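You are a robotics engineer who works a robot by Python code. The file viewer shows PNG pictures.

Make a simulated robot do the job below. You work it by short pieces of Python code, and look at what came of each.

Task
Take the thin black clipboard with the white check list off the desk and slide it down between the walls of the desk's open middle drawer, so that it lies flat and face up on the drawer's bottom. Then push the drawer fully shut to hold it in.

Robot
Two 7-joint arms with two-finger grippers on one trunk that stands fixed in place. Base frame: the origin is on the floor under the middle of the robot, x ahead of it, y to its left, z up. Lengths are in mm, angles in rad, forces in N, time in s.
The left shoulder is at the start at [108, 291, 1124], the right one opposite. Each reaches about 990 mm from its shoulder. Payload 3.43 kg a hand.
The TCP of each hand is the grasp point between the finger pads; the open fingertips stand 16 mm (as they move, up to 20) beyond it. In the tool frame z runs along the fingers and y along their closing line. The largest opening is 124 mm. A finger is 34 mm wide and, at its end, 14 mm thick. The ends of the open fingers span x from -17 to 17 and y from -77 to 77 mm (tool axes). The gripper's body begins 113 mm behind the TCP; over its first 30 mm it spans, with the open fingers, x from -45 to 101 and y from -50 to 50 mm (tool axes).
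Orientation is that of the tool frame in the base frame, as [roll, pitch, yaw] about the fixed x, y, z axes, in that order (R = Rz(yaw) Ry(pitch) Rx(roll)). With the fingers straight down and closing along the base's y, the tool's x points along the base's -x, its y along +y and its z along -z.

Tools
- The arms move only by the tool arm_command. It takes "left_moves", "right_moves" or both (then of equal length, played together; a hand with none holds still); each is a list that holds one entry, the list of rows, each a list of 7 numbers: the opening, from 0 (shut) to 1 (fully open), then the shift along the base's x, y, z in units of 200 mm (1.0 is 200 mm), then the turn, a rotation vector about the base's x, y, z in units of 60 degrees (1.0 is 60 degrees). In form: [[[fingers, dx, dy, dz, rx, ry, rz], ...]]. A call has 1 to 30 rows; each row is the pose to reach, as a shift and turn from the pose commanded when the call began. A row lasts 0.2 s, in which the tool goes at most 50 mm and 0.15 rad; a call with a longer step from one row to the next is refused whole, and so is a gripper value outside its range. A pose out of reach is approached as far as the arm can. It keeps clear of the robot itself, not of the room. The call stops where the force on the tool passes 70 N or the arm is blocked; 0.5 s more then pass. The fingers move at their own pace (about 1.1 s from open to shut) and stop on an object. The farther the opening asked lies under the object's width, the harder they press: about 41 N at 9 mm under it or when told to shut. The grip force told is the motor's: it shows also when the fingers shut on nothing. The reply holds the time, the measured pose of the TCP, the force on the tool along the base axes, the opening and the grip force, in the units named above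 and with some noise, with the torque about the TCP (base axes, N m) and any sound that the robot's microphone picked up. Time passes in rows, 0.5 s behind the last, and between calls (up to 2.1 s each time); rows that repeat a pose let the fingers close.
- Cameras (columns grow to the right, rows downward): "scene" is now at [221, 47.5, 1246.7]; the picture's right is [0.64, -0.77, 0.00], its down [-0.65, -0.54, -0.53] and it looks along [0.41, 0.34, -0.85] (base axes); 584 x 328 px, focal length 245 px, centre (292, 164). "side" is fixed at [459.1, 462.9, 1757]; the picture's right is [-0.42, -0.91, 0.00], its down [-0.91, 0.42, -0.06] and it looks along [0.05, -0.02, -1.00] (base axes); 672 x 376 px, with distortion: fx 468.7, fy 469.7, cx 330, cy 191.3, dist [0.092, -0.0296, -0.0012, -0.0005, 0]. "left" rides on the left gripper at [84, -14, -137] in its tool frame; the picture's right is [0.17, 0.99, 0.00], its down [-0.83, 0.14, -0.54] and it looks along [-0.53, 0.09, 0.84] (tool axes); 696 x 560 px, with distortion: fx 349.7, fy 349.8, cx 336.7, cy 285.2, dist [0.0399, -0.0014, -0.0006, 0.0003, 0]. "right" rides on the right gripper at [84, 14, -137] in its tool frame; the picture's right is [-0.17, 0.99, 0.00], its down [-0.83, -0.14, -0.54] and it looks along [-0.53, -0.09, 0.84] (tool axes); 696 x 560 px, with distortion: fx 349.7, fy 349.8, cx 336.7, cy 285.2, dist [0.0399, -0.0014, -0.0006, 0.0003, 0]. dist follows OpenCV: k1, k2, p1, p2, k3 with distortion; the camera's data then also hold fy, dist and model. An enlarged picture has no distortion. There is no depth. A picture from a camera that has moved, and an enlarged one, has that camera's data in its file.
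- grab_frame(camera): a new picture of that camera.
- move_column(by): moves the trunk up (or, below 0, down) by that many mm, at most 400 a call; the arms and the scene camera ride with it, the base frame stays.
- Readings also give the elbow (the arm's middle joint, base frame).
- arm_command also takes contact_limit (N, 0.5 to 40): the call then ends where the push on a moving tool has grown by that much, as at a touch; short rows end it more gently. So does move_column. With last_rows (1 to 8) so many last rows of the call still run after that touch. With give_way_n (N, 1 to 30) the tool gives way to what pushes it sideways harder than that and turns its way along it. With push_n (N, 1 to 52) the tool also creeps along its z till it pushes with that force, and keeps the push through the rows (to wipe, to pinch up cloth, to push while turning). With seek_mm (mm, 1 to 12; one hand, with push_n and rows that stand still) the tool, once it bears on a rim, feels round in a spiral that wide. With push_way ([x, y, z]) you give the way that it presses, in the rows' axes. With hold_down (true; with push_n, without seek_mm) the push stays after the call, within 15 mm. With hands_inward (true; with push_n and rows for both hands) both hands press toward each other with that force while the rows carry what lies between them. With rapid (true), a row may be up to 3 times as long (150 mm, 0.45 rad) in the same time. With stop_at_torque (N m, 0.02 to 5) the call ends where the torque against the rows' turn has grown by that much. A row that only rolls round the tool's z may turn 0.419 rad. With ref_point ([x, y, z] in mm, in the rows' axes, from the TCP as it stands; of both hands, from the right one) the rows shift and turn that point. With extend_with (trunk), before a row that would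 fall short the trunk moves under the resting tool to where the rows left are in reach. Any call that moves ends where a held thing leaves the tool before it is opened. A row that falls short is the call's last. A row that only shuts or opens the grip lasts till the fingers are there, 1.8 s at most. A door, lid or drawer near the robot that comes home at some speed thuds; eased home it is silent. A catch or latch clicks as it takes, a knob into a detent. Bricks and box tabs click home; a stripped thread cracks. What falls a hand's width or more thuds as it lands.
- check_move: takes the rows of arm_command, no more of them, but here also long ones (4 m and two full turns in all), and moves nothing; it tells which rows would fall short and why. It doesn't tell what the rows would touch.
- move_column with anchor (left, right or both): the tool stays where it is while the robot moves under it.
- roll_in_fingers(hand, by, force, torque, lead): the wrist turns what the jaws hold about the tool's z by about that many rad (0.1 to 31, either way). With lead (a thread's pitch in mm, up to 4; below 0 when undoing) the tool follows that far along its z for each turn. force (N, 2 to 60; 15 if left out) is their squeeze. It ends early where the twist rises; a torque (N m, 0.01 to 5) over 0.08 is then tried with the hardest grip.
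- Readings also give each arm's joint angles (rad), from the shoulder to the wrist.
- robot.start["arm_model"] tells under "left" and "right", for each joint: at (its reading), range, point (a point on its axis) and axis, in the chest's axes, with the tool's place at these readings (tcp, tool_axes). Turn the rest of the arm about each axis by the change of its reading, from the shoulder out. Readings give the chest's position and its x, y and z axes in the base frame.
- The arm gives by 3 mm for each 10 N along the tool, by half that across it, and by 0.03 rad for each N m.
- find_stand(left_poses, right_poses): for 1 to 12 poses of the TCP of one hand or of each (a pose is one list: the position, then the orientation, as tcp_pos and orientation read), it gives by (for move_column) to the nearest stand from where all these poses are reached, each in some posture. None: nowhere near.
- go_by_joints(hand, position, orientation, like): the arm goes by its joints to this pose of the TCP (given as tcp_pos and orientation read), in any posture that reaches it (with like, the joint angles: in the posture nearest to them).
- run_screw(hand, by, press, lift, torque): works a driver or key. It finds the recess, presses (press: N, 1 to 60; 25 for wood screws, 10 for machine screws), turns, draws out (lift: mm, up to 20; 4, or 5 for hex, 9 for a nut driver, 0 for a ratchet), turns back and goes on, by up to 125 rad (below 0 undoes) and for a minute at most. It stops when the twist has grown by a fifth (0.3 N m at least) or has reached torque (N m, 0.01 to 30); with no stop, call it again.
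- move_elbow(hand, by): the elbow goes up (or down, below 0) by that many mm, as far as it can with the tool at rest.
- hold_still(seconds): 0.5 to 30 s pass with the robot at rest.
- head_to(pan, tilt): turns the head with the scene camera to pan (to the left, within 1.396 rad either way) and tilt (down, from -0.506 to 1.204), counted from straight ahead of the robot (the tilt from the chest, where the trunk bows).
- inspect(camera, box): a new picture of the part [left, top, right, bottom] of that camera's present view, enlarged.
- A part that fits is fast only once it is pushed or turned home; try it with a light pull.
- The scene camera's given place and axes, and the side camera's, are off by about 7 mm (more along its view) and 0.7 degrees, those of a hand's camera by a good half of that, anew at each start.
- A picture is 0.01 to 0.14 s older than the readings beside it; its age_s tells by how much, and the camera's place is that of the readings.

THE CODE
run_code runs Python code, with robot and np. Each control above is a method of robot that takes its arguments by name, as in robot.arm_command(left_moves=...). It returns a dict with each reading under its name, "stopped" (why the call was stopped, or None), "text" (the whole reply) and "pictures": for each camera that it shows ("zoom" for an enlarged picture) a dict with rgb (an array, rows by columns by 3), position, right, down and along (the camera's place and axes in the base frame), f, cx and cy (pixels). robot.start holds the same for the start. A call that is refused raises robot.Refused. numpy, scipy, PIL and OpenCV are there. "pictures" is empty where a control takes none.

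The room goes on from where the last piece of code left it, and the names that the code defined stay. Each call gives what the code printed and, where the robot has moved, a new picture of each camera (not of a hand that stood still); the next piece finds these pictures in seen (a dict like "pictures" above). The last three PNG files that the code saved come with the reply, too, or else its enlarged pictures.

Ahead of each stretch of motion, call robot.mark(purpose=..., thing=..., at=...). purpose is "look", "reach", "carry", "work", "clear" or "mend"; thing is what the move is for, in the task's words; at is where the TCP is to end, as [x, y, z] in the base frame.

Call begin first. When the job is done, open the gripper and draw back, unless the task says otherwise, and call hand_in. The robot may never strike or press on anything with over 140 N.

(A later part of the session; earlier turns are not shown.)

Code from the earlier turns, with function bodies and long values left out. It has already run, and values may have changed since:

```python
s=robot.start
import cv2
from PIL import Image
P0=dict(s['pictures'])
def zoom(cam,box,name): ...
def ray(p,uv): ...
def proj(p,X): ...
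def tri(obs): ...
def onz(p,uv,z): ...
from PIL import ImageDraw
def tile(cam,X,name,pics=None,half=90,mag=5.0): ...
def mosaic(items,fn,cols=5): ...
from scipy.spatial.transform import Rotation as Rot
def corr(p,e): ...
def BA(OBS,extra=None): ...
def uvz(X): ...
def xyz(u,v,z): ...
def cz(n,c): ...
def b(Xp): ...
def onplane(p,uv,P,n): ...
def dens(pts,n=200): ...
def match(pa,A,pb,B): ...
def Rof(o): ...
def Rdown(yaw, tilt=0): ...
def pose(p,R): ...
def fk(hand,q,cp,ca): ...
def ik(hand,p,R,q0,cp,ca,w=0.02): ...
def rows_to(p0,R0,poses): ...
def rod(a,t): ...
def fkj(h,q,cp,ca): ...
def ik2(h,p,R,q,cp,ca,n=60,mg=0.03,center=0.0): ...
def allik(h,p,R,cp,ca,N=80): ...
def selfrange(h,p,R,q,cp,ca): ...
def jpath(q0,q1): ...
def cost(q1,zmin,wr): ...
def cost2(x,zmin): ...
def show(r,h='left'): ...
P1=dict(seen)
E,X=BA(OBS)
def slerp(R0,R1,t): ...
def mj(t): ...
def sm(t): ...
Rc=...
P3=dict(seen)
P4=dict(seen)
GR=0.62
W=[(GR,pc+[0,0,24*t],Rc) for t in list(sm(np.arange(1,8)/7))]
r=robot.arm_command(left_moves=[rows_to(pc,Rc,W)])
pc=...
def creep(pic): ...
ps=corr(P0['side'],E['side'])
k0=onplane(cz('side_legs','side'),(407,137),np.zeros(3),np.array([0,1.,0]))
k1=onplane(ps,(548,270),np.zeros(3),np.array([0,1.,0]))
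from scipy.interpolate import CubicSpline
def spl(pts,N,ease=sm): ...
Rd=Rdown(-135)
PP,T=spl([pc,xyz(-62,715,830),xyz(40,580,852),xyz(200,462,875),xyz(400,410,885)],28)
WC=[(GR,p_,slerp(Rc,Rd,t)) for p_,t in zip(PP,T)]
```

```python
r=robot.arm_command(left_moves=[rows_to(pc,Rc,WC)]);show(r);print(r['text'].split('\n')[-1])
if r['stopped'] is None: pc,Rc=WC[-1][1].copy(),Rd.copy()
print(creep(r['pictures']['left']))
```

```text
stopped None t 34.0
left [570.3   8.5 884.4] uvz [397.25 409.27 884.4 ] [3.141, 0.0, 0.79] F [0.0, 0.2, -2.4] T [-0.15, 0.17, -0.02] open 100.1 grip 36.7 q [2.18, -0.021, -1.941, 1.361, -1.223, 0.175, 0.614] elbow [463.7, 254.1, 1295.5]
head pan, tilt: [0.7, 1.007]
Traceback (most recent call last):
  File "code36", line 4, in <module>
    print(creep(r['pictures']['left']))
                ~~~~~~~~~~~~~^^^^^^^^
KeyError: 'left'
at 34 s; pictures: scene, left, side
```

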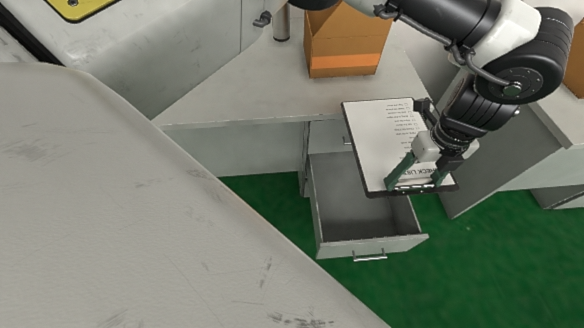

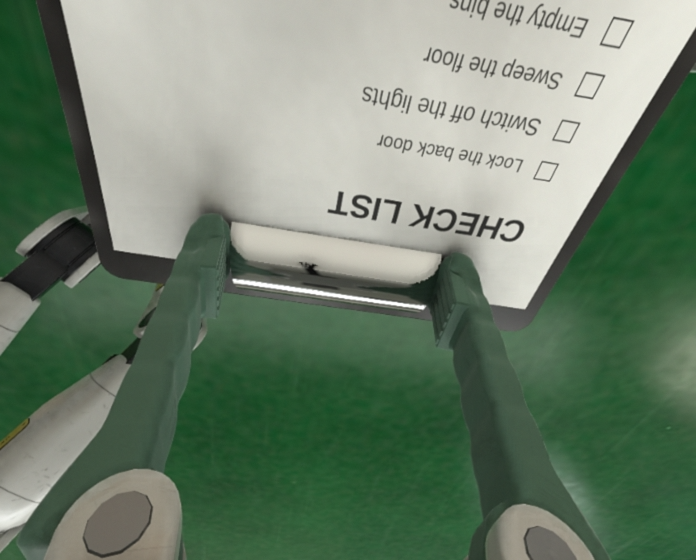

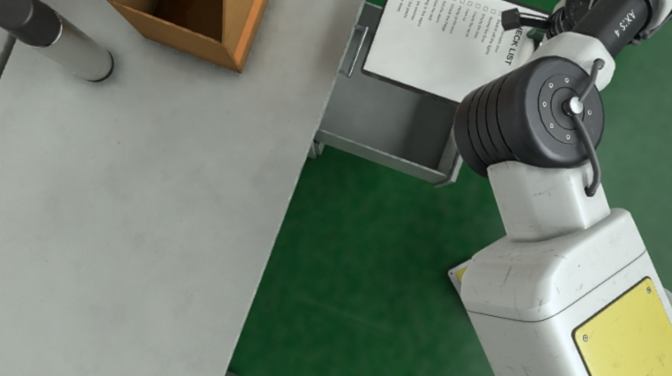

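```python
print(creep(seen['left']))
P5=dict(seen)
z1=corr(zoom('side',[320,0,480,110],'side_a'),E['side']);z2=corr(zoom('scene',[320,80,480,210],'scene_a'),E['scene'])
def boardpts(r):
    pm=np.array(r['left_tcp_pos']);Rm=Rof(r['left_orientation'])
    return np.array([pm+Rm@np.array([x,y,18.5]) for x,y in[(-30,-115),(-30,115),(288,115),(288,-115)]])
def overlay(z,name,polys):
    im=Image.fromarray(z['rgb']);d=ImageDraw.Draw(im)
    for P in polys:
        uv=proj(z,np.array(P));d.line([tuple(a) for a in uv]+[tuple(uv[0])],fill=(255,0,0))
    im.save(name+'.png')
B=boardpts(r);print([uvz(a) for a in B])
hd=[X['tophandleL'],X['tophandleR']]
overlay(z1,'side_a',[B,hd]);overlay(z2,'scene_a',[B,hd])
```

```text
[array([-0.07,  0.08]), array([ 0.47, -0.02])]
side_a {'position': array([ 459.1,  462.9, 1757. ]), 'right': array([-0.42, -0.91,  0.  ]), 'down': array([-0.91,  0.42, -0.06]), 'along': array([ 0.05, -0.02, -1.  ]), 'f': 1641.3, 'cx': 93.7, 'cy': 658.1, 'age_s': 0.031, 'rgb': (378, 672, 3)}
scene_a {'position': array([ 182.8,   47.2, 1398.7]), 'right': array([ 0.64, -0.77, -0.  ]), 'down': array([-0.65, -0.54, -0.53]), 'along': array([ 0.41,  0.34, -0.85]), 'f': 618.9, 'cx': 19.5, 'cy': 211.9, 'age_s': 0.027, 'rgb': (328, 584, 3)}
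[array([282.4 , 378.74, 865.83]), array([512.4 , 379.8 , 865.97]), array([510.94, 697.8 , 865.97]), array([280.94, 696.74, 865.83])]
at 34 s; pictures: side_a.png, scene_a.png
```

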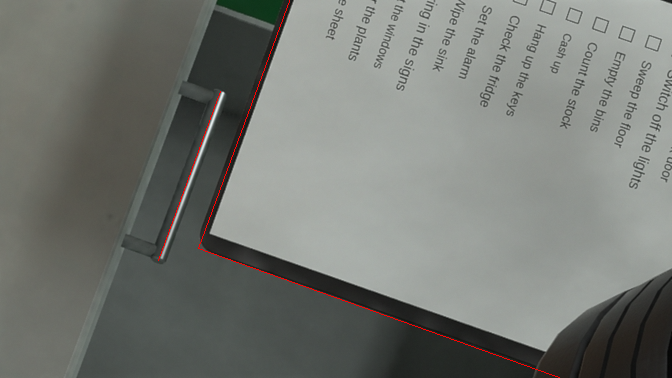

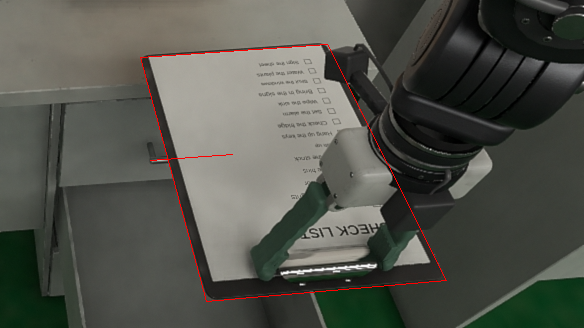

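```python
robot.mark(purpose='carry',thing='clipboard',at=[float(a) for a in xyz(405,490,296)])
r=robot.move_column(by=-330);print(r['text'])
```

```text
time: 38.4
left_tcp_pos: [572.3, 7.3, 554.4]
left_orientation: [-3.137, 0.004, 0.78]
left_wrist_force: [-0.7, 0.3, -2.6]
left_torque: [-0.18, 0.21, 0.0]
left_opening: 100.1
left_grip_force: 37.0
left_joint angles: [2.323, 0.056, -1.679, 1.627, -1.464, -0.047, 0.78]
left_elbow: [544.2, 281.2, 915.4]
right_tcp_pos: [481.1, -329.0, 723.3]
right_orientation: [-3.141, 0.001, 2.529]
right_wrist_force: [0.3, -0.4, -0.1]
right_torque: [0.03, 0.0, 0.02]
right_opening: 123.9
right_grip_force: 0.1
right_joint angles: [2.951, 0.963, -1.861, 2.41, -1.459, 0.361, -2.683]
right_elbow: [368.7, -588.5, 1059.0]
trunk travel left (down, up): [-95.0, 496.0]
chest position: [145.4, -0.2, 946.6]
chest axes: [[0.6975, 0.0, -0.7166], [0.0, 1.0, 0.0], [0.7166, 0.0, 0.6975]]
head pan, tilt: [0.7, 1.007]
at 38 s; pictures: scene, right, left, side
```

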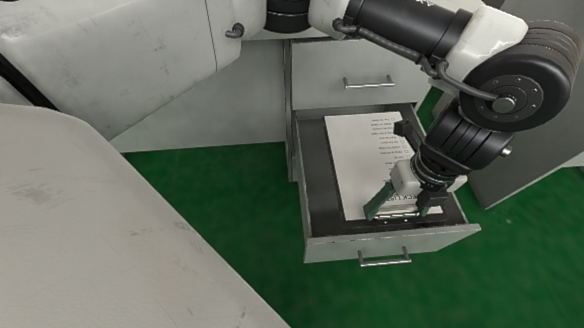

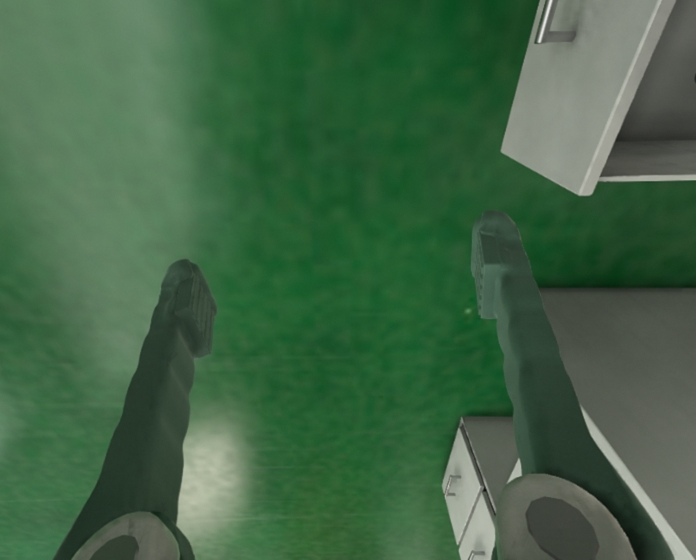

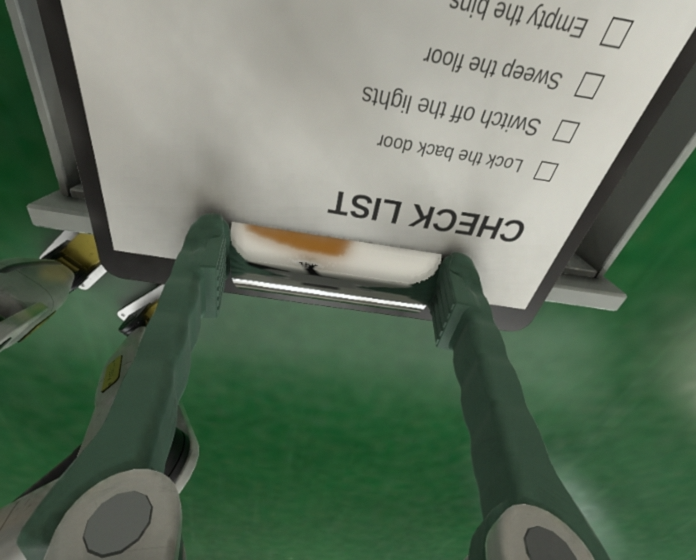

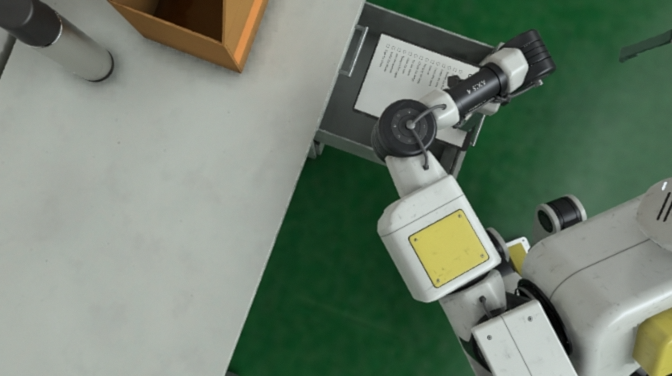

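```python
P6=dict(seen);r6=r
print(creep(seen['left']))
cl,cr,cs=corr(P6['left'],E['left']),corr(P6['right'],E['right']),corr(P6['scene'],E['scene'])
for nm,o in [('outerR',[(cl,(621,310)),(cr,(579,193)),(cs,(481,229))]),('innerR',[(cl,(627,296)),(cr,(591,196)),(cs,(478,224))]),('innerL',[(cl,(27,205)),(cs,(307,239)),(ps,(449,181))]),('outerL',[(cl,(31,224)),(cs,(307,245)),(ps,(454,182))])]:
    Xk,e=tri(o);print(nm,uvz(Xk),e)
pc=xyz(400,410,555);Rc=Rd.copy()
cp,ca=r['chest position'],r['chest axes']
PP,T=spl([pc,xyz(402,438,528),xyz(404,452,485),xyz(405,470,430),xyz(405,488,370),xyz(405,492,318)],20)
WD=[(GR,p_,Rd) for p_ in PP]
q=np.array(r['left_joint angles'])
for p_ in PP:
    q,e,pts=ik2('left',p_,Rd,q,cp,ca);print(uvz(p_).round(0),q,uvz(pts[3]).round(0))
print(robot.check_move(left_moves=[rows_to(pc,Rc,WD+[(GR,xyz(405,492,280),Rd)])])['text'])
```

```text
[array([-0.16,  0.09]), array([ 0.44, -0.01])]
outerR [614.45 370.15 480.58] [3.43 3.13 0.3 ]
innerR [615.26 382.44 479.46] [1.04 0.18 1.12]
innerL [209.44 382.97 478.9 ] [1.04 1.44 1.92]
outerL [209.36 369.95 480.28] [0.77 1.46 1.7 ]
[400. 412. 554.] [ 2.34  0.06 -1.71  1.62 -1.44 -0.03  0.78] [187. 584. 917.]
[400. 416. 550.] [ 2.34  0.06 -1.71  1.62 -1.43 -0.04  0.77] [186. 585. 916.]
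[401. 423. 545.] [ 2.33  0.07 -1.72  1.6  -1.42 -0.04  0.75] [183. 588. 913.]
[401. 431. 537.] [ 2.32  0.08 -1.73  1.59 -1.41 -0.05  0.72] [180. 590. 909.]
[402. 439. 527.] [ 2.31  0.09 -1.74  1.56 -1.39 -0.06  0.69] [178. 592. 903.]
[403. 445. 513.] [ 2.29  0.09 -1.76  1.54 -1.37 -0.07  0.66] [176. 592. 895.]
[404. 449. 497.] [ 2.27  0.09 -1.78  1.51 -1.35 -0.09  0.63] [176. 592. 886.]
[404. 454. 479.] [ 2.24  0.09 -1.8   1.47 -1.32 -0.1   0.6 ] [175. 590. 876.]
[405. 459. 461.] [ 2.22  0.09 -1.82  1.43 -1.29 -0.12  0.57] [174. 589. 865.]
[405. 465. 443.] [ 2.19  0.09 -1.84  1.39 -1.26 -0.12  0.53] [173. 587. 855.]
[405. 472. 425.] [ 2.17  0.08 -1.86  1.35 -1.23 -0.13  0.49] [172. 585. 845.]
[405. 478. 407.] [ 2.14  0.08 -1.88  1.3  -1.2  -0.13  0.45] [171. 583. 836.]
[405. 484. 390.] [ 2.12  0.07 -1.9   1.26 -1.17 -0.14  0.41] [171. 579. 826.]
[405. 487. 373.] [ 2.09  0.06 -1.92  1.21 -1.14 -0.13  0.38] [171. 575. 817.]
[405. 490. 358.] [ 2.07  0.05 -1.93  1.17 -1.11 -0.13  0.35] [172. 570. 808.]
[405. 491. 345.] [ 2.05  0.04 -1.95  1.13 -1.09 -0.13  0.33] [173. 565. 800.]
[405. 491. 334.] [ 2.03  0.03 -1.96  1.1  -1.07 -0.13  0.31] [174. 561. 793.]
[405. 492. 325.] [ 2.02  0.02 -1.97  1.07 -1.06 -0.12  0.3 ] [175. 557. 788.]
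[405. 492. 320.] [ 2.01  0.02 -1.97  1.05 -1.05 -0.12  0.29] [175. 554. 785.]
[405. 492. 318.] [ 2.01  0.02 -1.97  1.04 -1.04 -0.12  0.28] [175. 553. 784.]
every row is in reach
at 38 s; pictures: scene, side
```

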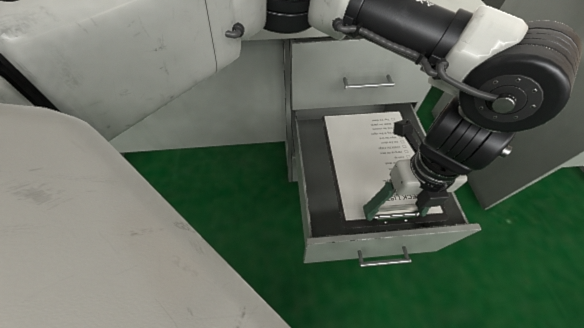

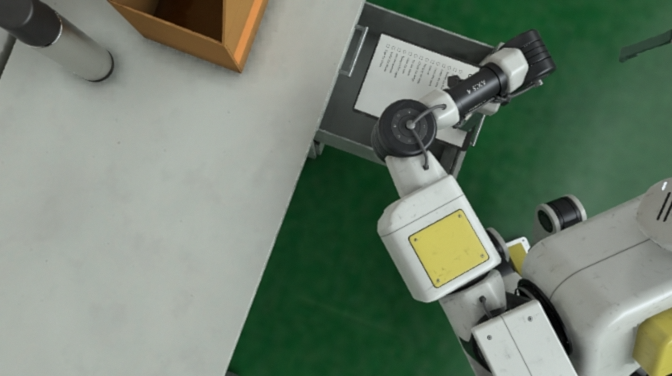

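```python
pr0=np.array(s['right_tcp_pos']);Rr0=Rof(s['right_orientation'])
for yy in(15,25):
  for uv in[(467,37),(485,68),(520,0),(632,325),(643,272)]:
    print(yy,uv,Rr0.T@(onplane(cz('side_hand','side'),uv,pr0+Rr0[:,1]*yy,Rr0[:,1])-pr0))
def totool(z,r):
    pm=np.array(r[0]);Rm=Rof(r[1]);q=dict(z);q['position']=Rm.T@(z['position']-pm)
    for k in('right','down','along'):q[k]=Rm.T@z[k]
    return q
A=totool(cz('scene_lift','scene'),([509.5,668.6,805.5],[3.14,-0.001,0.874]));Bq=totool(cz('scene_a','scene'),([570.3,8.5,884.4],[3.141,0,0.79]))
for a,c in[((216,125),(385,232)),((261,121),(447,228)),((210,86),(402,203)),((258,82),(468,198))]: print(tri([(A,a),(Bq,c)]))
```

```text
15 (467, 37) [ -45.28   15.   -118.04]
15 (485, 68) [ -30.49   15.   -119.19]
15 (520, 0) [ -44.73   15.   -152.2 ]
15 (632, 325) [  88.53   15.   -127.35]
15 (643, 272) [  70.75   15.   -145.15]
25 (467, 37) [ -43.25   25.   -131.55]
25 (485, 68) [ -28.77   25.   -132.67]
25 (520, 0) [ -42.71   25.   -165.  ]
25 (632, 325) [  87.8    25.   -140.65]
25 (643, 272) [  70.38   25.   -158.09]
(array([ -42.8 ,  -17.69, -115.66]), array([0.29, 0.29]))
(array([ -51.73,   17.94, -125.02]), array([3.13, 3.13]))
(array([ -33.66,  -14.15, -140.88]), array([0.48, 0.48]))
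(array([ -42.45,   22.63, -149.69]), array([3.06, 3.06]))
at 38 s; pictures: none, as the robot has not moved
```

```python
PP,T=spl([pc,xyz(402,438,528),xyz(404,452,485),xyz(406,465,430),xyz(407,476,370),xyz(407,479,316)],20)
WD=[(GR,p_,Rd) for p_ in PP]
robot.mark(purpose='carry',thing='clipboard',at=[float(a) for a in xyz(407,479,297)])
r=robot.arm_command(left_moves=[rows_to(pc,Rc,WD)]);show(r)
if r['stopped'] is None:
    pc=PP[-1].copy()
    if r['left_wrist_force'][2]<-1:
        W=[(GR,pc+[0,0,-d],Rd) for d in np.arange(1,13)*2.5]
        r=robot.arm_command(left_moves=[rows_to(pc,Rc,W)],contact_limit=3);print(r['text'])
```

```text
stopped None t 42.9
left [625.8  52.9 315.5] uvz [405.1  479.91 315.5 ] [-3.141, -0.002, 0.786] F [0.5, -0.8, -1.9] T [-0.17, 0.18, 0.02] open 100.1 grip 37.3 q [2.032, -0.01, -2.044, 1.08, -1.009, -0.093, 0.361] elbow [516.7, 258.7, 791.3]
time: 45.3
left_tcp_pos: [624.5, 51.7, 296.9]
left_orientation: [-3.141, -0.003, 0.786]
left_wrist_force: [-0.3, -0.5, -1.3]
left_torque: [-0.01, -0.24, 0.09]
left_opening: 100.1
left_grip_force: 37.0
left_joint angles: [1.997, -0.033, -2.058, 1.012, -0.984, -0.089, 0.33]
left_elbow: [513.6, 248.9, 774.7]
right_tcp_pos: [479.6, -331.0, 721.6]
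right_orientation: [-3.141, 0.001, 2.529]
right_wrist_force: [0.5, 0.3, -0.8]
right_torque: [-0.02, -0.07, 0.01]
right_opening: 123.9
right_grip_force: 0.1
right_joint angles: [2.955, 0.965, -1.857, 2.412, -1.463, 0.365, -2.683]
right_elbow: [370.7, -589.3, 1055.9]
left joints allow a turn about the tool's z of: [3.665, -5.76]
trunk travel left (down, up): [-95.0, 496.0]
chest position: [147.7, 0.0, 944.6]
chest axes: [[0.697, 0.0, -0.7171], [0.0, 1.0, 0.0], [0.7171, 0.0, 0.697]]
head pan, tilt: [0.7, 1.007]
stopped in row 10 (left hand): the force on the tool changed by as much as was asked; the commanded pose now lies on the row's line, as far along as the tool got
at 45 s; pictures: scene, left, side
```

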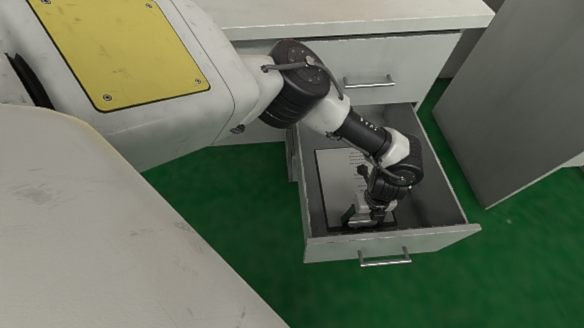

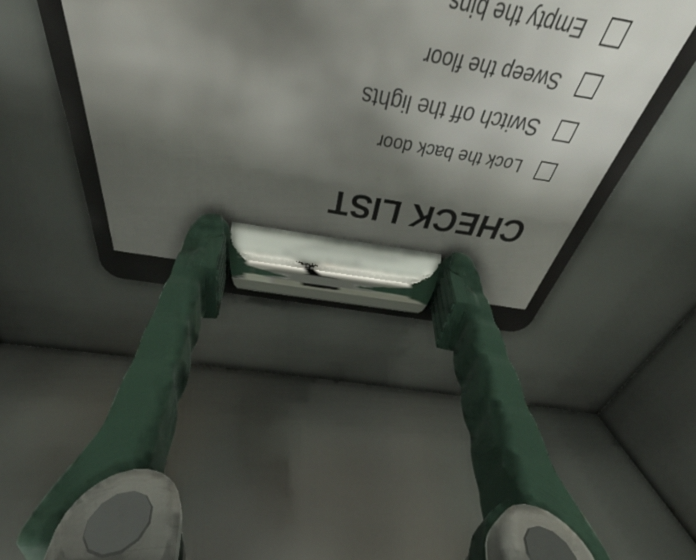

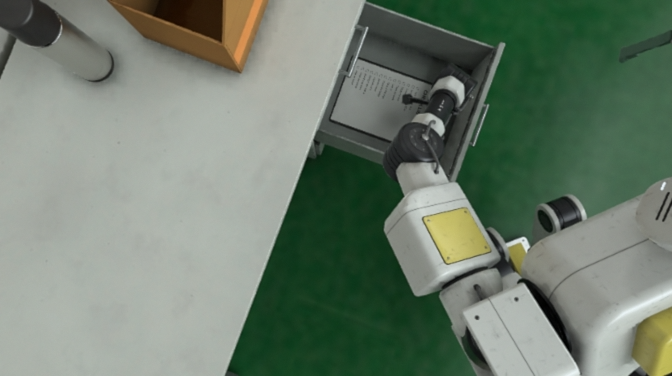

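```python
print(creep(seen['left']))
pc=xyz(407,479,297.3)
tipc=np.array([13.,0,15.])   # centre of the rounded fingertip corner that meets the panel
U0=392;ZC=440
def pushpose(vpanel,t):
    R_=Rdown(-135,-t);return xyz(U0,vpanel-4,ZC)-R_@tipc,R_
T0,T1=22,63
pS,RS=pushpose(370-18,T0);print(uvz(pS))
Wrel=[(0.82,pc+[0,0,-1.2],Rd),(0.9,pc+[0,0,-1.2],Rd),(0.95,pc+[0,0,-1.2],Rd),(0.95,pc+[0,0,0],Rd)]
PP,T=spl([pc,xyz(407,478,370),xyz(405,466,465),xyz(401,425,528),xyz(397,365,535),xyz(394,330,500),pS],20)
Wout=[]
for p_,t in zip(PP,T):
    Wout.append((float(0.95*(1-np.clip((t-0.15)/0.5,0,1))),p_,Rdown(-135,-T0*float(sm(np.clip((t-0.4)/0.6,0,1))))))
    print(uvz(p_).round(0),round(Wout[-1][0],2),end=' | ')
Wp=[(0,)+pushpose(v,T0+(T1-T0)*np.clip((v-352)/(730-352),0,1)) for v in(400,500,600,700,775)]
print(robot.check_move(left_moves=[rows_to(pc,Rc,Wrel+Wout+Wp)])['text'])
q=np.array(r['left_joint angles']);cp,ca=r['chest position'],r['chest axes']
for g,p_,R_ in Wout[::4]+Wp:
    q,e,pts=ik2('left',p_,R_,q,cp,ca);print(uvz(p_).round(0),q,uvz(pts[3]).round(0),'cam',uvz(p_+R_@np.array([105,0,-113])).round(0))
```

```text
[array([-0.88,  0.3 ]), array([0.36, 0.02])]
[392.   330.33 449.04]
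[407. 479. 300.] 0.95 | [407. 479. 309.] 0.95 | [407. 479. 322.] 0.95 | [407. 479. 339.] 0.95 | [407. 478. 361.] 0.94 | [407. 478. 385.] 0.82 | [407. 476. 411.] 0.7 | [406. 472. 439.] 0.57 | [405. 465. 469.] 0.43 | [403. 453. 497.] 0.29 | [402. 434. 521.] 0.14 | [400. 408. 536.] 0.0 | [398. 379. 538.] 0.0 | [396. 353. 529.] 0.0 | [395. 335. 511.] 0.0 | [394. 328. 492.] 0.0 | [393. 327. 474.] 0.0 | [392. 328. 461.] 0.0 | [392. 330. 452.] 0.0 | [392. 330. 449.] 0.0 | left hand would fall short: row 17, 18, 19, 20, 21, 22, 23, 24, 25, 26, 27, 28, 29 (row 17: the arm would meet the robot's body; short by 28.0 mm and 0.07 rad; another posture of the arm reaches the last pose; with extend_with the robot looks for a place from which the rows are in reach)
[407. 479. 300.] [ 2.   -0.03 -2.05  1.02 -0.99 -0.08  0.33] [186. 542. 779.] cam [407. 584. 413.]
[407. 478. 361.] [ 2.11  0.03 -1.99  1.21 -1.08 -0.1   0.42] [181. 569. 817.] cam [407. 583. 474.]
[405. 465. 469.] [ 2.27  0.09 -1.87  1.46 -1.26 -0.07  0.59] [177. 593. 881.] cam [405. 570. 582.]
[398. 379. 538.] [ 2.43 -0.16 -1.88  1.66 -1.43 -0.08  1.03] [239. 520. 942.] cam [398. 458. 671.]
[393. 327. 474.] [ 2.33 -0.37 -2.03  1.56 -1.44 -0.19  1.18] [272. 448. 900.] cam [393. 384. 618.]
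[392. 378. 447.] [ 2.28 -0.37 -2.13  1.49 -1.44 -0.25  1.14] [270. 448. 883.] cam [392. 419. 596.]
[392. 477. 444.] [ 2.3  -0.37 -2.3   1.4  -1.44 -0.29  1.1 ] [269. 451. 883.] cam [392. 490. 598.]
[392. 576. 440.] [ 2.25 -0.37 -2.48  1.26 -1.42 -0.36  1.04] [264. 455. 864.] cam [392. 560. 593.]
[392. 676. 436.] [ 2.14 -0.29 -2.54  1.01 -1.42 -0.54  0.87] [244. 476. 820.] cam [392. 632. 584.]
[392. 752. 435.] [ 2.1  -0.2  -2.53  0.85 -1.29 -0.63  0.67] [225. 502. 804.] cam [392. 699. 580.]
at 45 s; pictures: scene, side
```

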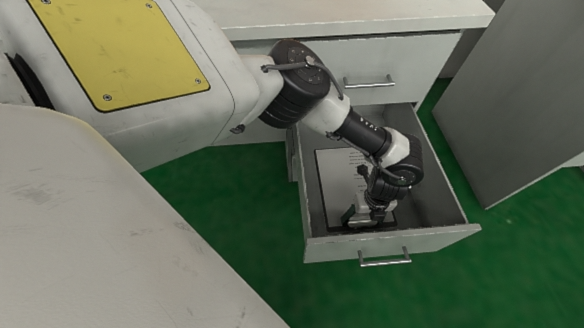

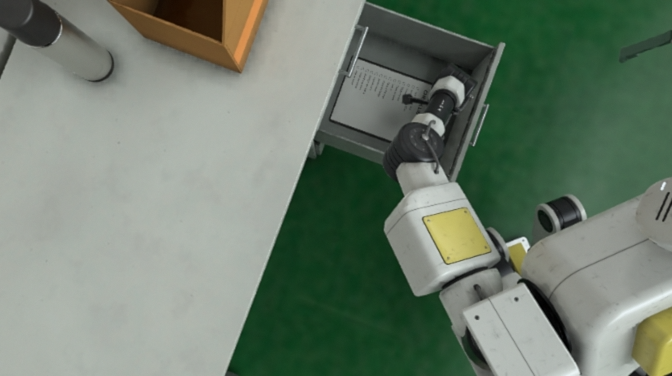

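```python
vhat=xyz(0,1,0);uhat=xyz(1,0,0)
def Rpush(t,sl): return Rot.from_rotvec(-vhat*np.radians(sl)).as_matrix()@Rdown(-135,-t)
print(uvz(Rpush(0,20)[:,2]))
def pushpose(vpanel,t,sl,U0,ZC=440):
    R_=Rpush(t,sl);return xyz(U0,vpanel-4,ZC)-R_@tipc,R_
def plan(U0,T0,sl,T1=63):
    pS,RS=pushpose(370-18,T0,sl,U0)
    PP,T=spl([pc,xyz(407,478,370),xyz(403,466,465),xyz(0.7*407+0.3*U0,425,528),xyz(0.3*407+0.7*U0,365,535),xyz(U0,332,500),pS],20)
    Wout=[(float(0.95*(1-np.clip((t-0.15)/0.5,0,1))),p_,slerp(Rd,RS,float(sm(np.clip((t-0.25)/0.6,0,1))))) for p_,t in zip(PP,T)]
    Wp=[(0,)+pushpose(v,T0+(T1-T0)*np.clip((v-352)/(750-352),0,1),sl,U0) for v in(400,500,600,700,780)]
    return Wout,Wp
for U0,T0,sl in[(380,15,20),(380,12,28),(350,15,20),(350,15,30),(310,15,15)]:
    Wout,Wp=plan(U0,T0,sl)
    print(U0,T0,sl,robot.check_move(left_moves=[rows_to(pc,Rc,Wrel+Wout+Wp)])['text'])
    q=np.array(r['left_joint angles'])
    for i,(g,p_,R_) in enumerate(Wout+Wp):
        q,e,pts=ik2('left',p_,R_,q,cp,ca)
        if i in(9,12,19,21,24): print('   ',uvz(p_).round(0),q,uvz(pts[3]).round(0),'cam',uvz(p_+R_@np.array([105,0,-113])).round(0))
```

```text
[ 0.34  0.   -0.94]
380 15 20 left hand would fall short: row 18, 19, 20, 21, 22, 23, 24, 25, 26, 27, 28, 29 (row 18: the arm would meet the robot's body; short by 9.0 mm and 0.017 rad; another posture of the arm reaches the last pose; with extend_with the robot looks for a place from which the rows are in reach)
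    [402. 453. 497.] [ 2.31  0.12 -1.86  1.69 -1.26 -0.25  0.79] [169. 603. 899.] cam [385. 546. 618.]
    [391. 380. 539.] [ 2.37 -0.05 -1.86  1.96 -1.42 -0.47  1.28] [213. 557. 922.] cam [350. 456. 666.]
    [376. 332. 450.] [ 2.23 -0.22 -2.07  1.87 -1.35 -0.66  1.41] [244. 500. 864.] cam [330. 404. 579.]
    [378. 477. 445.] [ 2.27 -0.18 -2.23  1.74 -1.43 -0.71  1.42] [236. 517. 871.] cam [326. 504. 588.]
    [382. 757. 436.] [ 2.15 -0.1  -2.54  1.11 -1.23 -0.83  1.07] [206. 540. 821.] cam [332. 704. 572.]
380 12 28 left hand would fall short: row 19, 20, 21 (row 19: the arm would meet the robot's body; short by 25.0 mm and 0.017 rad; another posture of the arm reaches the last pose; with extend_with the robot looks for a place from which the rows are in reach)
    [402. 453. 497.] [ 2.3   0.17 -1.85  1.74 -1.22 -0.3   0.79] [156. 614. 896.] cam [379. 549. 615.]
    [391. 380. 539.] [ 2.35  0.03 -1.87  2.06 -1.35 -0.62  1.28] [194. 579. 912.] cam [337. 462. 657.]
    [374. 332. 451.] [ 2.17 -0.12 -2.06  1.96 -1.31 -0.88  1.39] [221. 528. 840.] cam [312. 411. 567.]
    [377. 477. 445.] [ 2.22 -0.1  -2.22  1.81 -1.44 -0.9   1.5 ] [219. 538. 856.] cam [306. 509. 579.]
    [382. 757. 436.] [ 2.15 -0.07 -2.54  1.15 -1.21 -0.92  1.19] [200. 548. 820.] cam [314. 704. 564.]
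350 15 20 left hand would fall short: row 18, 19, 20, 21, 22, 23, 24, 25, 26, 27, 28, 29 (row 18: the arm would meet the robot's body; short by 24.0 mm and 0.035 rad; another posture of the arm reaches the last pose; with extend_with the robot looks for a place from which the rows are in reach)
    [398. 451. 499.] [ 2.32  0.13 -1.85  1.71 -1.27 -0.26  0.81] [168. 604. 900.] cam [381. 545. 621.]
    [373. 379. 539.] [ 2.38 -0.04 -1.87  2.03 -1.44 -0.48  1.34] [211. 560. 924.] cam [332. 455. 666.]
    [346. 332. 450.] [ 2.26 -0.23 -2.12  1.96 -1.36 -0.68  1.53] [247. 497. 871.] cam [300. 404. 579.]
    [348. 477. 445.] [ 2.3  -0.19 -2.3   1.84 -1.44 -0.71  1.55] [239. 514. 881.] cam [296. 504. 588.]
    [352. 757. 436.] [ 2.16 -0.05 -2.54  1.22 -1.29 -0.88  1.16] [196. 556. 825.] cam [302. 704. 572.]
350 15 30 left hand would fall short: row 18, 19, 20, 21, 22, 23, 24, 25, 26, 27, 28, 29 (row 18: the arm would meet the robot's body; short by 18.0 mm and 0.035 rad; another posture of the arm reaches the last pose; with extend_with the robot looks for a place from which the rows are in reach)
    [398. 451. 500.] [ 2.31  0.16 -1.86  1.77 -1.23 -0.33  0.83] [157. 614. 897.] cam [373. 544. 620.]
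    [373. 378. 539.] [ 2.36 -0.02 -1.92  2.12 -1.44 -0.68  1.46] [206. 566. 914.] cam [313. 455. 658.]
    [344. 332. 450.] [ 2.26 -0.28 -2.25  2.04 -1.36 -0.89  1.75] [255. 480. 870.] cam [276. 404. 568.]
    [347. 477. 445.] [ 2.29 -0.24 -2.42  1.9  -1.44 -0.87  1.8 ] [247. 499. 878.] cam [271. 504. 576.]
    [352. 757. 436.] [ 2.15 -0.02 -2.53  1.26 -1.27 -1.    1.32] [187. 564. 822.] cam [280. 704. 561.]
310 15 15 left hand would fall short: row 18, 19, 20, 21, 22, 23, 24, 25, 26, 27, 28, 29 (row 18: the arm would meet the robot's body; short by 29.0 mm and 0.035 rad; another posture of the arm reaches the last pose; with extend_with the robot looks for a place from which the rows are in reach)
    [392. 448. 505.] [ 2.33  0.11 -1.85  1.71 -1.3  -0.22  0.82] [172. 601. 904.] cam [379. 541. 627.]
    [348. 377. 538.] [ 2.41 -0.05 -1.89  2.06 -1.44 -0.39  1.37] [214. 556. 936.] cam [317. 453. 669.]
    [307. 332. 451.] [ 2.28 -0.24 -2.14  2.04 -1.38 -0.59  1.6 ] [250. 494. 881.] cam [272. 404. 582.]
    [309. 477. 445.] [ 2.33 -0.21 -2.35  1.93 -1.44 -0.63  1.6 ] [243. 510. 892.] cam [269. 504. 592.]
    [311. 757. 435.] [ 2.17  0.   -2.53  1.32 -1.38 -0.9   1.19] [184. 570. 827.] cam [274. 704. 575.]
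at 45 s; pictures: scene, side
```

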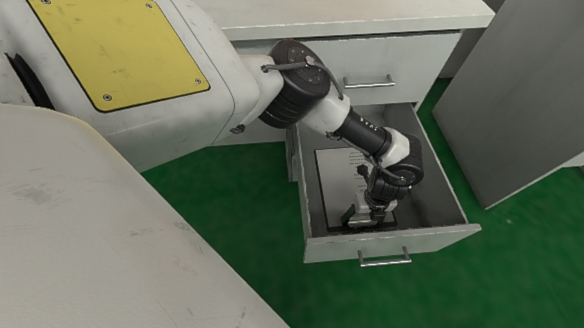

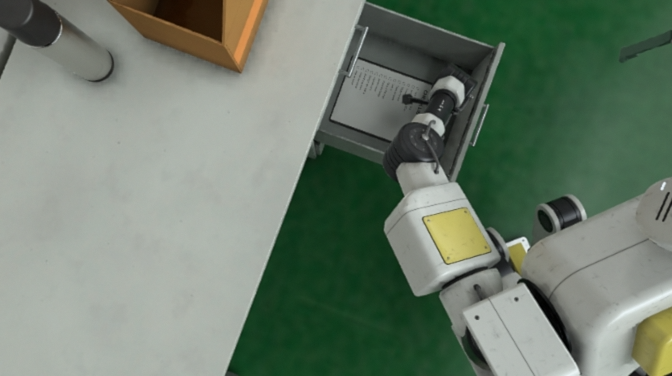

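```python
for U0,T0,sl in[(412,0,0),(412,0,12),(412,0,20),(412,5,20),(412,5,28),(412,9,24)]:
    Wout,Wp=plan(U0,T0,sl)
    print(U0,T0,sl,robot.check_move(left_moves=[rows_to(pc,Rc,Wrel+Wout+Wp)])['text'])
    q=np.array(r['left_joint angles'])
    for i,(g,p_,R_) in enumerate(Wout+Wp):
        q,e,pts=ik2('left',p_,R_,q,cp,ca)
        if i in(13,19,21,23,24): print('   ',uvz(p_).round(0),q,uvz(pts[3]).round(0),'cam',uvz(p_+R_@np.array([105,0,-113])).round(0))
```

```text
412 0 0 left hand would fall short: row 20, 26, 27, 28, 29 (row 20: the arm would meet the robot's body; short by 11.0 mm and 0.0 rad; another posture of the arm reaches the last pose; with extend_with the robot looks for a place from which the rows are in reach)
    [411. 358. 532.] [ 2.34 -0.07 -1.77  1.6  -1.37 -0.04  0.88] [219. 549. 912.] cam [411. 463. 645.]
    [412. 335. 455.] [ 2.21 -0.13 -1.87  1.49 -1.28 -0.13  0.84] [229. 525. 862.] cam [412. 440. 568.]
    [412. 478. 449.] [ 2.27 -0.17 -2.07  1.39 -1.38 -0.29  0.84] [237. 516. 879.] cam [412. 530. 594.]
    [412. 676. 438.] [ 2.16 -0.25 -2.44  0.98 -1.37 -0.53  0.74] [241. 487. 829.] cam [412. 644. 589.]
    [412. 757. 435.] [ 2.06 -0.24 -2.54  0.72 -1.24 -0.59  0.57] [229. 487. 794.] cam [412. 704. 580.]
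412 0 12 every row is in reach
    [411. 358. 531.] [ 2.32  0.04 -1.77  1.82 -1.27 -0.27  0.97] [192. 581. 905.] cam [388. 463. 642.]
    [409. 335. 455.] [ 2.19 -0.02 -1.88  1.72 -1.16 -0.39  0.91] [200. 560. 852.] cam [385. 440. 565.]
    [410. 478. 448.] [ 2.25 -0.05 -2.04  1.6  -1.33 -0.54  0.99] [211. 552. 871.] cam [380. 530. 591.]
    [412. 676. 438.] [ 2.16 -0.15 -2.35  1.13 -1.35 -0.75  0.93] [223. 521. 830.] cam [381. 644. 585.]
    [413. 757. 435.] [ 2.1  -0.15 -2.46  0.89 -1.21 -0.76  0.77] [215. 518. 805.] cam [383. 704. 577.]
412 0 20 every row is in reach
    [411. 357. 531.] [ 2.3   0.1  -1.79  1.93 -1.2  -0.43  0.99] [176. 597. 896.] cam [374. 462. 638.]
    [407. 335. 454.] [ 2.16  0.06 -1.9   1.84 -1.07 -0.58  0.9 ] [180. 579. 840.] cam [368. 440. 560.]
    [409. 478. 448.] [ 2.22  0.01 -2.03  1.71 -1.28 -0.72  1.04] [193. 571. 859.] cam [359. 530. 585.]
    [413. 676. 438.] [ 2.14 -0.08 -2.29  1.21 -1.34 -0.9   1.02] [208. 540. 823.] cam [361. 644. 580.]
    [414. 757. 436.] [ 2.1  -0.09 -2.39  0.97 -1.18 -0.9   0.85] [202. 537. 805.] cam [364. 704. 572.]
412 5 20 every row is in reach
    [411. 357. 531.] [ 2.32  0.02 -1.82  1.93 -1.27 -0.47  1.1 ] [196. 576. 904.] cam [371. 452. 645.]
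    [407. 334. 453.] [ 2.18 -0.03 -1.94  1.82 -1.16 -0.62  1.03] [203. 556. 847.] cam [366. 428. 567.]
    [409. 478. 447.] [ 2.23 -0.05 -2.08  1.68 -1.33 -0.73  1.13] [208. 554. 861.] cam [359. 521. 586.]
    [413. 676. 438.] [ 2.15 -0.11 -2.33  1.2  -1.34 -0.87  1.05] [213. 533. 825.] cam [361. 642. 579.]
    [414. 757. 436.] [ 2.11 -0.1  -2.43  0.97 -1.18 -0.87  0.88] [206. 533. 807.] cam [364. 704. 572.]
412 5 28 every row is in reach
    [411. 356. 530.] [ 2.29  0.07 -1.85  2.02 -1.21 -0.66  1.12] [183. 589. 892.] cam [356. 451. 638.]
    [406. 334. 452.] [ 2.14  0.03 -1.97  1.91 -1.06 -0.82  1.  ] [185. 571. 831.] cam [348. 428. 560.]
    [408. 478. 447.] [ 2.18  0.01 -2.07  1.76 -1.3  -0.92  1.18] [190. 569. 843.] cam [339. 521. 577.]
    [413. 676. 438.] [ 2.12 -0.04 -2.27  1.26 -1.32 -1.03  1.13] [197. 550. 815.] cam [342. 642. 571.]
    [414. 757. 436.] [ 2.1  -0.04 -2.37  1.03 -1.13 -1.    0.95] [192. 550. 804.] cam [346. 704. 564.]
412 9 24 every row is in reach
    [411. 356. 530.] [ 2.33 -0.02 -1.86  1.96 -1.32 -0.58  1.22] [208. 563. 904.] cam [361. 442. 647.]
    [407. 333. 452.] [ 2.18 -0.08 -1.98  1.85 -1.2  -0.74  1.15] [214. 540. 845.] cam [355. 419. 569.]
    [409. 477. 446.] [ 2.22 -0.08 -2.12  1.7  -1.36 -0.81  1.24] [213. 545. 855.] cam [348. 514. 583.]
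    [413. 676. 438.] [ 2.15 -0.1  -2.35  1.22 -1.33 -0.91  1.13] [211. 535. 823.] cam [352. 641. 575.]
    [414. 757. 436.] [ 2.11 -0.09 -2.44  1.   -1.16 -0.9   0.95] [204. 537. 809.] cam [355. 704. 568.]
at 45 s; pictures: scene, side
```

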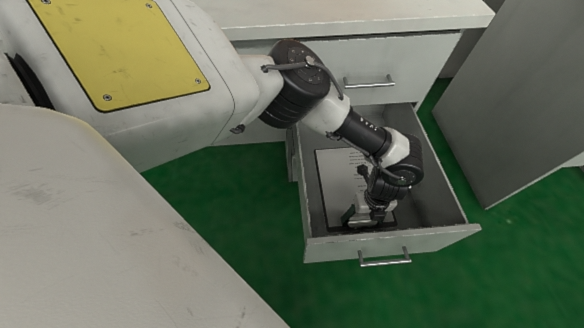

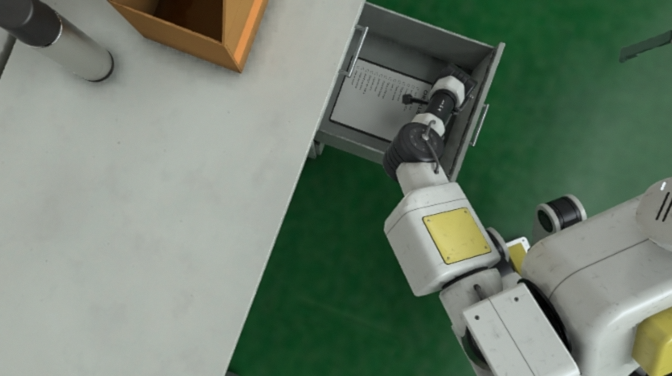

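```python
U0,T0,SL=412,5,20
Wout,Wp=plan(U0,T0,SL)
robot.mark(purpose='clear',thing='clipboard',at=[float(a) for a in pc])
r=robot.arm_command(left_moves=[rows_to(pc,Rc,Wrel)]);show(r)
if r['stopped'] is None and r['left_opening']>110:
    robot.mark(purpose='reach',thing='middle drawer',at=[float(a) for a in Wout[-1][1]])
    r=robot.arm_command(left_moves=[rows_to(pc,Rc,Wout)]);print(r['text'])
    if r['stopped'] is None: pc,Rc=Wout[-1][1].copy(),Wout[-1][2].copy()
zoom('side',[300,10,520,190],'side_in');zoom('scene',[270,90,490,280],'scene_in')
```

```text
stopped None t 46.7
left [624.8  51.5 296.6] uvz [405.38 478.22 296.6 ] [-3.14, 0.002, 0.789] F [-0.3, -0.8, 0.4] T [0.0, -0.01, -0.03] open 118.2 grip 0.1 q [1.995, -0.031, -2.054, 1.007, -0.983, -0.08, 0.323] elbow [514.0, 250.7, 776.2]
time: 51.1
left_tcp_pos: [522.8, -50.8, 451.4]
left_orientation: [2.793, -0.083, 0.816]
left_wrist_force: [-0.5, 0.3, -0.5]
left_torque: [0.0, -0.01, -0.02]
left_opening: 0.2
left_grip_force: 35.3
left_joint angles: [2.196, -0.04, -1.963, 1.822, -1.133, -0.606, 1.037]
left_elbow: [532.4, 246.5, 853.8]
right_tcp_pos: [479.6, -330.9, 721.7]
right_orientation: [-3.141, 0.001, 2.529]
right_wrist_force: [-0.1, 0.5, -0.7]
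right_torque: [-0.01, 0.0, 0.01]
right_opening: 123.9
right_grip_force: 0.1
right_joint angles: [2.951, 0.965, -1.859, 2.412, -1.461, 0.361, -2.683]
right_elbow: [365.1, -588.9, 1060.4]
left joints allow a turn about the tool's z of: [0.349, -2.094]
trunk travel left (down, up): [-95.0, 496.0]
chest position: [147.2, 0.6, 945.8]
chest axes: [[0.6974, 0.0, -0.7166], [0.0, 1.0, 0.0], [0.7166, 0.0, 0.6974]]
head pan, tilt: [0.7, 1.007]
side_in {'position': array([ 459.1,  462.9, 1757. ]), 'right': array([-0.42, -0.91,  0.  ]), 'down': array([-0.91,  0.42, -0.06]), 'along': array([ 0.05, -0.02, -1.  ]), 'f': 999.1, 'cx': 168.1, 'cy': 380.1, 'age_s': 0.025, 'rgb': (378, 672, 3)}
scene_in {'position': array([ 287.2,   47.3, 1045. ]), 'right': array([ 0.64, -0.77,  0.  ]), 'down': array([-0.65, -0.54, -0.53]), 'along': array([ 0.41,  0.34, -0.85]), 'f': 423.4, 'cx': 140.1, 'cy': 127.7, 'age_s': 0.055, 'rgb': (328, 584, 3)}
at 51 s; pictures: scene, left, side, side_in.png, scene_in.png
```

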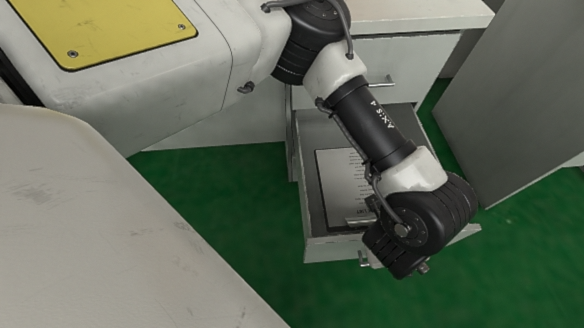

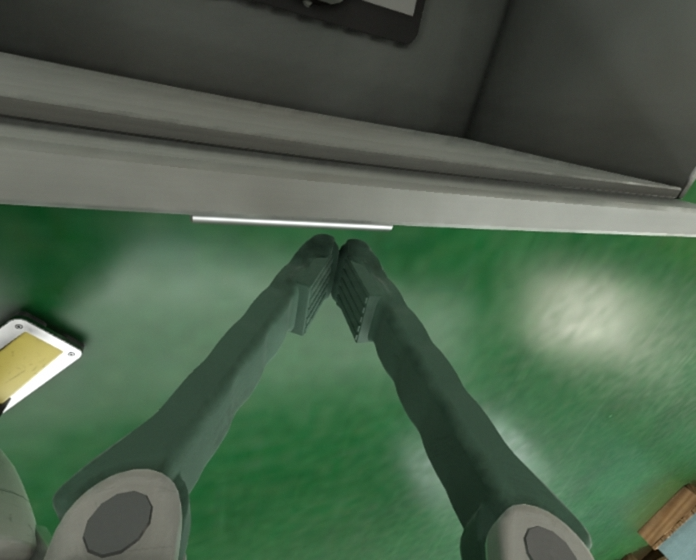

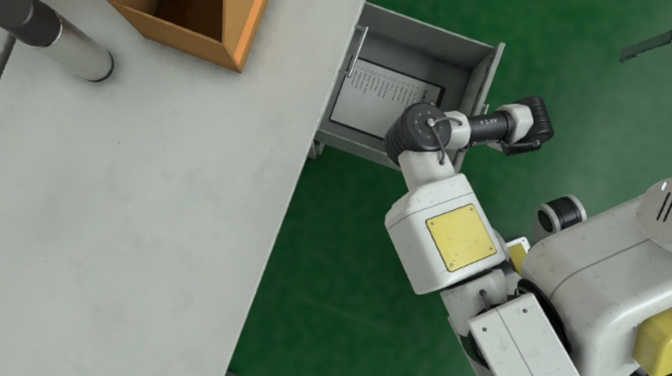

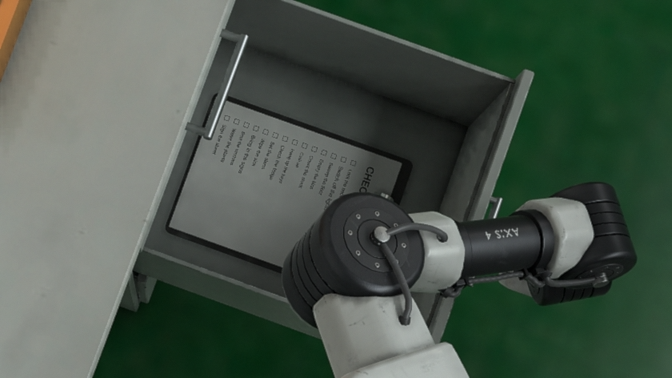

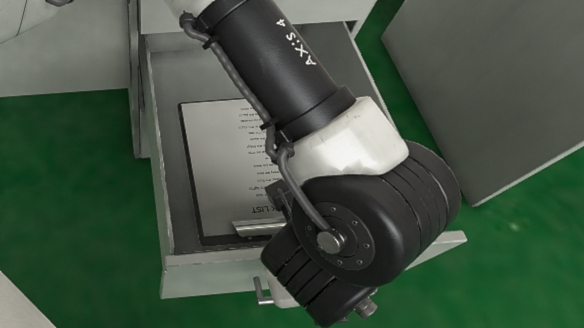

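```python
def pp_(v): return pushpose(v,T0+(63-T0)*np.clip((v-352)/(738-352),0,1),SL,U0)
V=352+(738-352)*sm(np.arange(1,31)/30)
W=[(0,)+pp_(v) for v in V]
c=robot.check_move(left_moves=[rows_to(pc,Rc,W)]);print(c['text'])
if 'every row' in c['text']:
    robot.mark(purpose='work',thing='middle drawer',at=[float(a) for a in pp_(769)[0]])
    r=robot.arm_command(left_moves=[rows_to(pc,Rc,W)]);print(r['text'])
    if r['stopped'] is None: pc,Rc=W[-1][1].copy(),W[-1][2].copy()
```

```text
every row is in reach
time: 57.6
left_tcp_pos: [795.3, 212.0, 435.2]
left_orientation: [2.462, -0.991, 1.379]
left_wrist_force: [-1.4, -2.2, -0.9]
left_torque: [0.02, 0.01, -0.03]
left_opening: 0.2
left_grip_force: 35.2
left_joint angles: [2.026, -0.061, -2.183, 1.002, -1.321, -1.086, 0.86]
left_elbow: [515.5, 240.3, 783.4]
right_tcp_pos: [479.7, -331.1, 721.4]
right_orientation: [-3.141, 0.001, 2.529]
right_wrist_force: [0.1, 0.5, 0.2]
right_torque: [0.0, -0.02, 0.01]
right_opening: 123.9
right_grip_force: 0.1
right_joint angles: [2.953, 0.965, -1.857, 2.412, -1.463, 0.365, -2.683]
right_elbow: [369.0, -589.7, 1058.3]
left joints allow a turn about the tool's z of: [4.014, -5.76]
trunk travel left (down, up): [-95.0, 496.0]
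chest position: [146.1, 0.4, 944.2]
chest axes: [[0.6969, 0.0001, -0.7172], [0.0, 1.0, 0.0001], [0.7172, -0.0001, 0.6969]]
head pan, tilt: [0.7, 1.007]
at 58 s; pictures: scene, left, side
```

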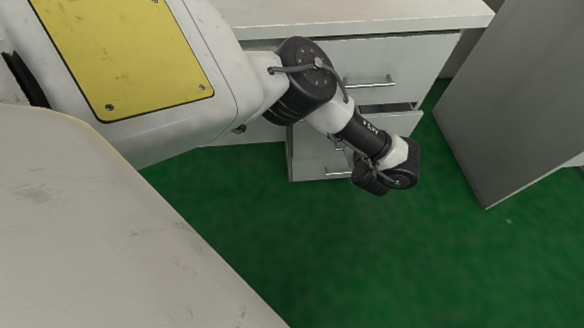

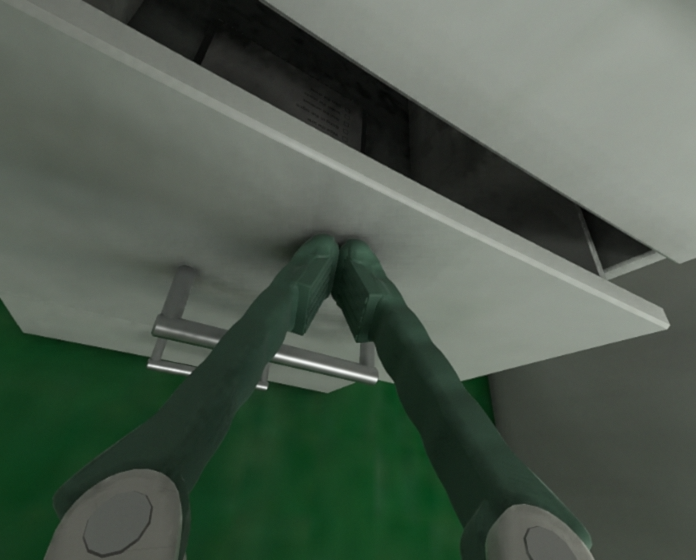

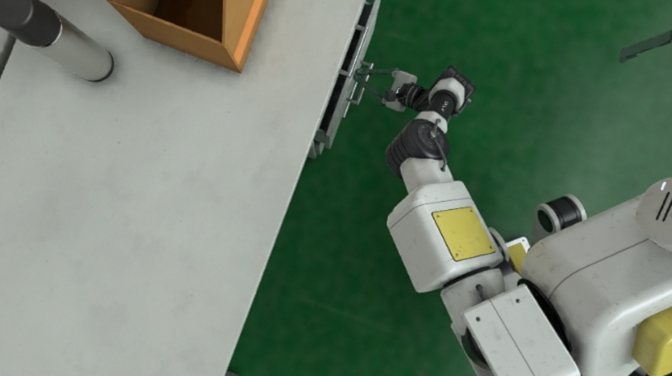

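```python
D=[4,9,14,18,22,25,28,30.5,33,35.5,38,40.5,43]
W=[(0,pc+vhat*d,Rc) for d in D]
r=robot.arm_command(left_moves=[rows_to(pc,Rc,W)],contact_limit=12);show(r);print(r['text'][-420:])
```

```text
stopped stopped in row 13 (left hand): the force on the tool changed by as much as was asked; the commanded pose now lies on the row's line, as far along as the tool got t 60.9
left [822.3 238.1 436.4] uvz [413.09 749.82 436.4 ] [2.462, -0.989, 1.38] F [-1.8, -1.1, 0.7] T [0.01, -0.02, 0.01] open 0.2 grip 34.9 q [2.042, 0.002, -2.18, 0.991, -1.168, -1.082, 0.7] elbow [517.9, 265.0, 790.8]
llow a turn about the tool's z of: [4.014, -5.76]
trunk travel left (down, up): [-95.0, 496.0]
chest position: [146.1, 0.4, 944.1]
chest axes: [[0.6969, 0.0001, -0.7171], [0.0, 1.0, 0.0001], [0.7171, -0.0001, 0.6969]]
head pan, tilt: [0.7, 1.007]
heard: thud
stopped in row 13 (left hand): the force on the tool changed by as much as was asked; the commanded pose now lies on the row's line, as far along as the tool got
at 61 s; pictures: scene, left, side
```

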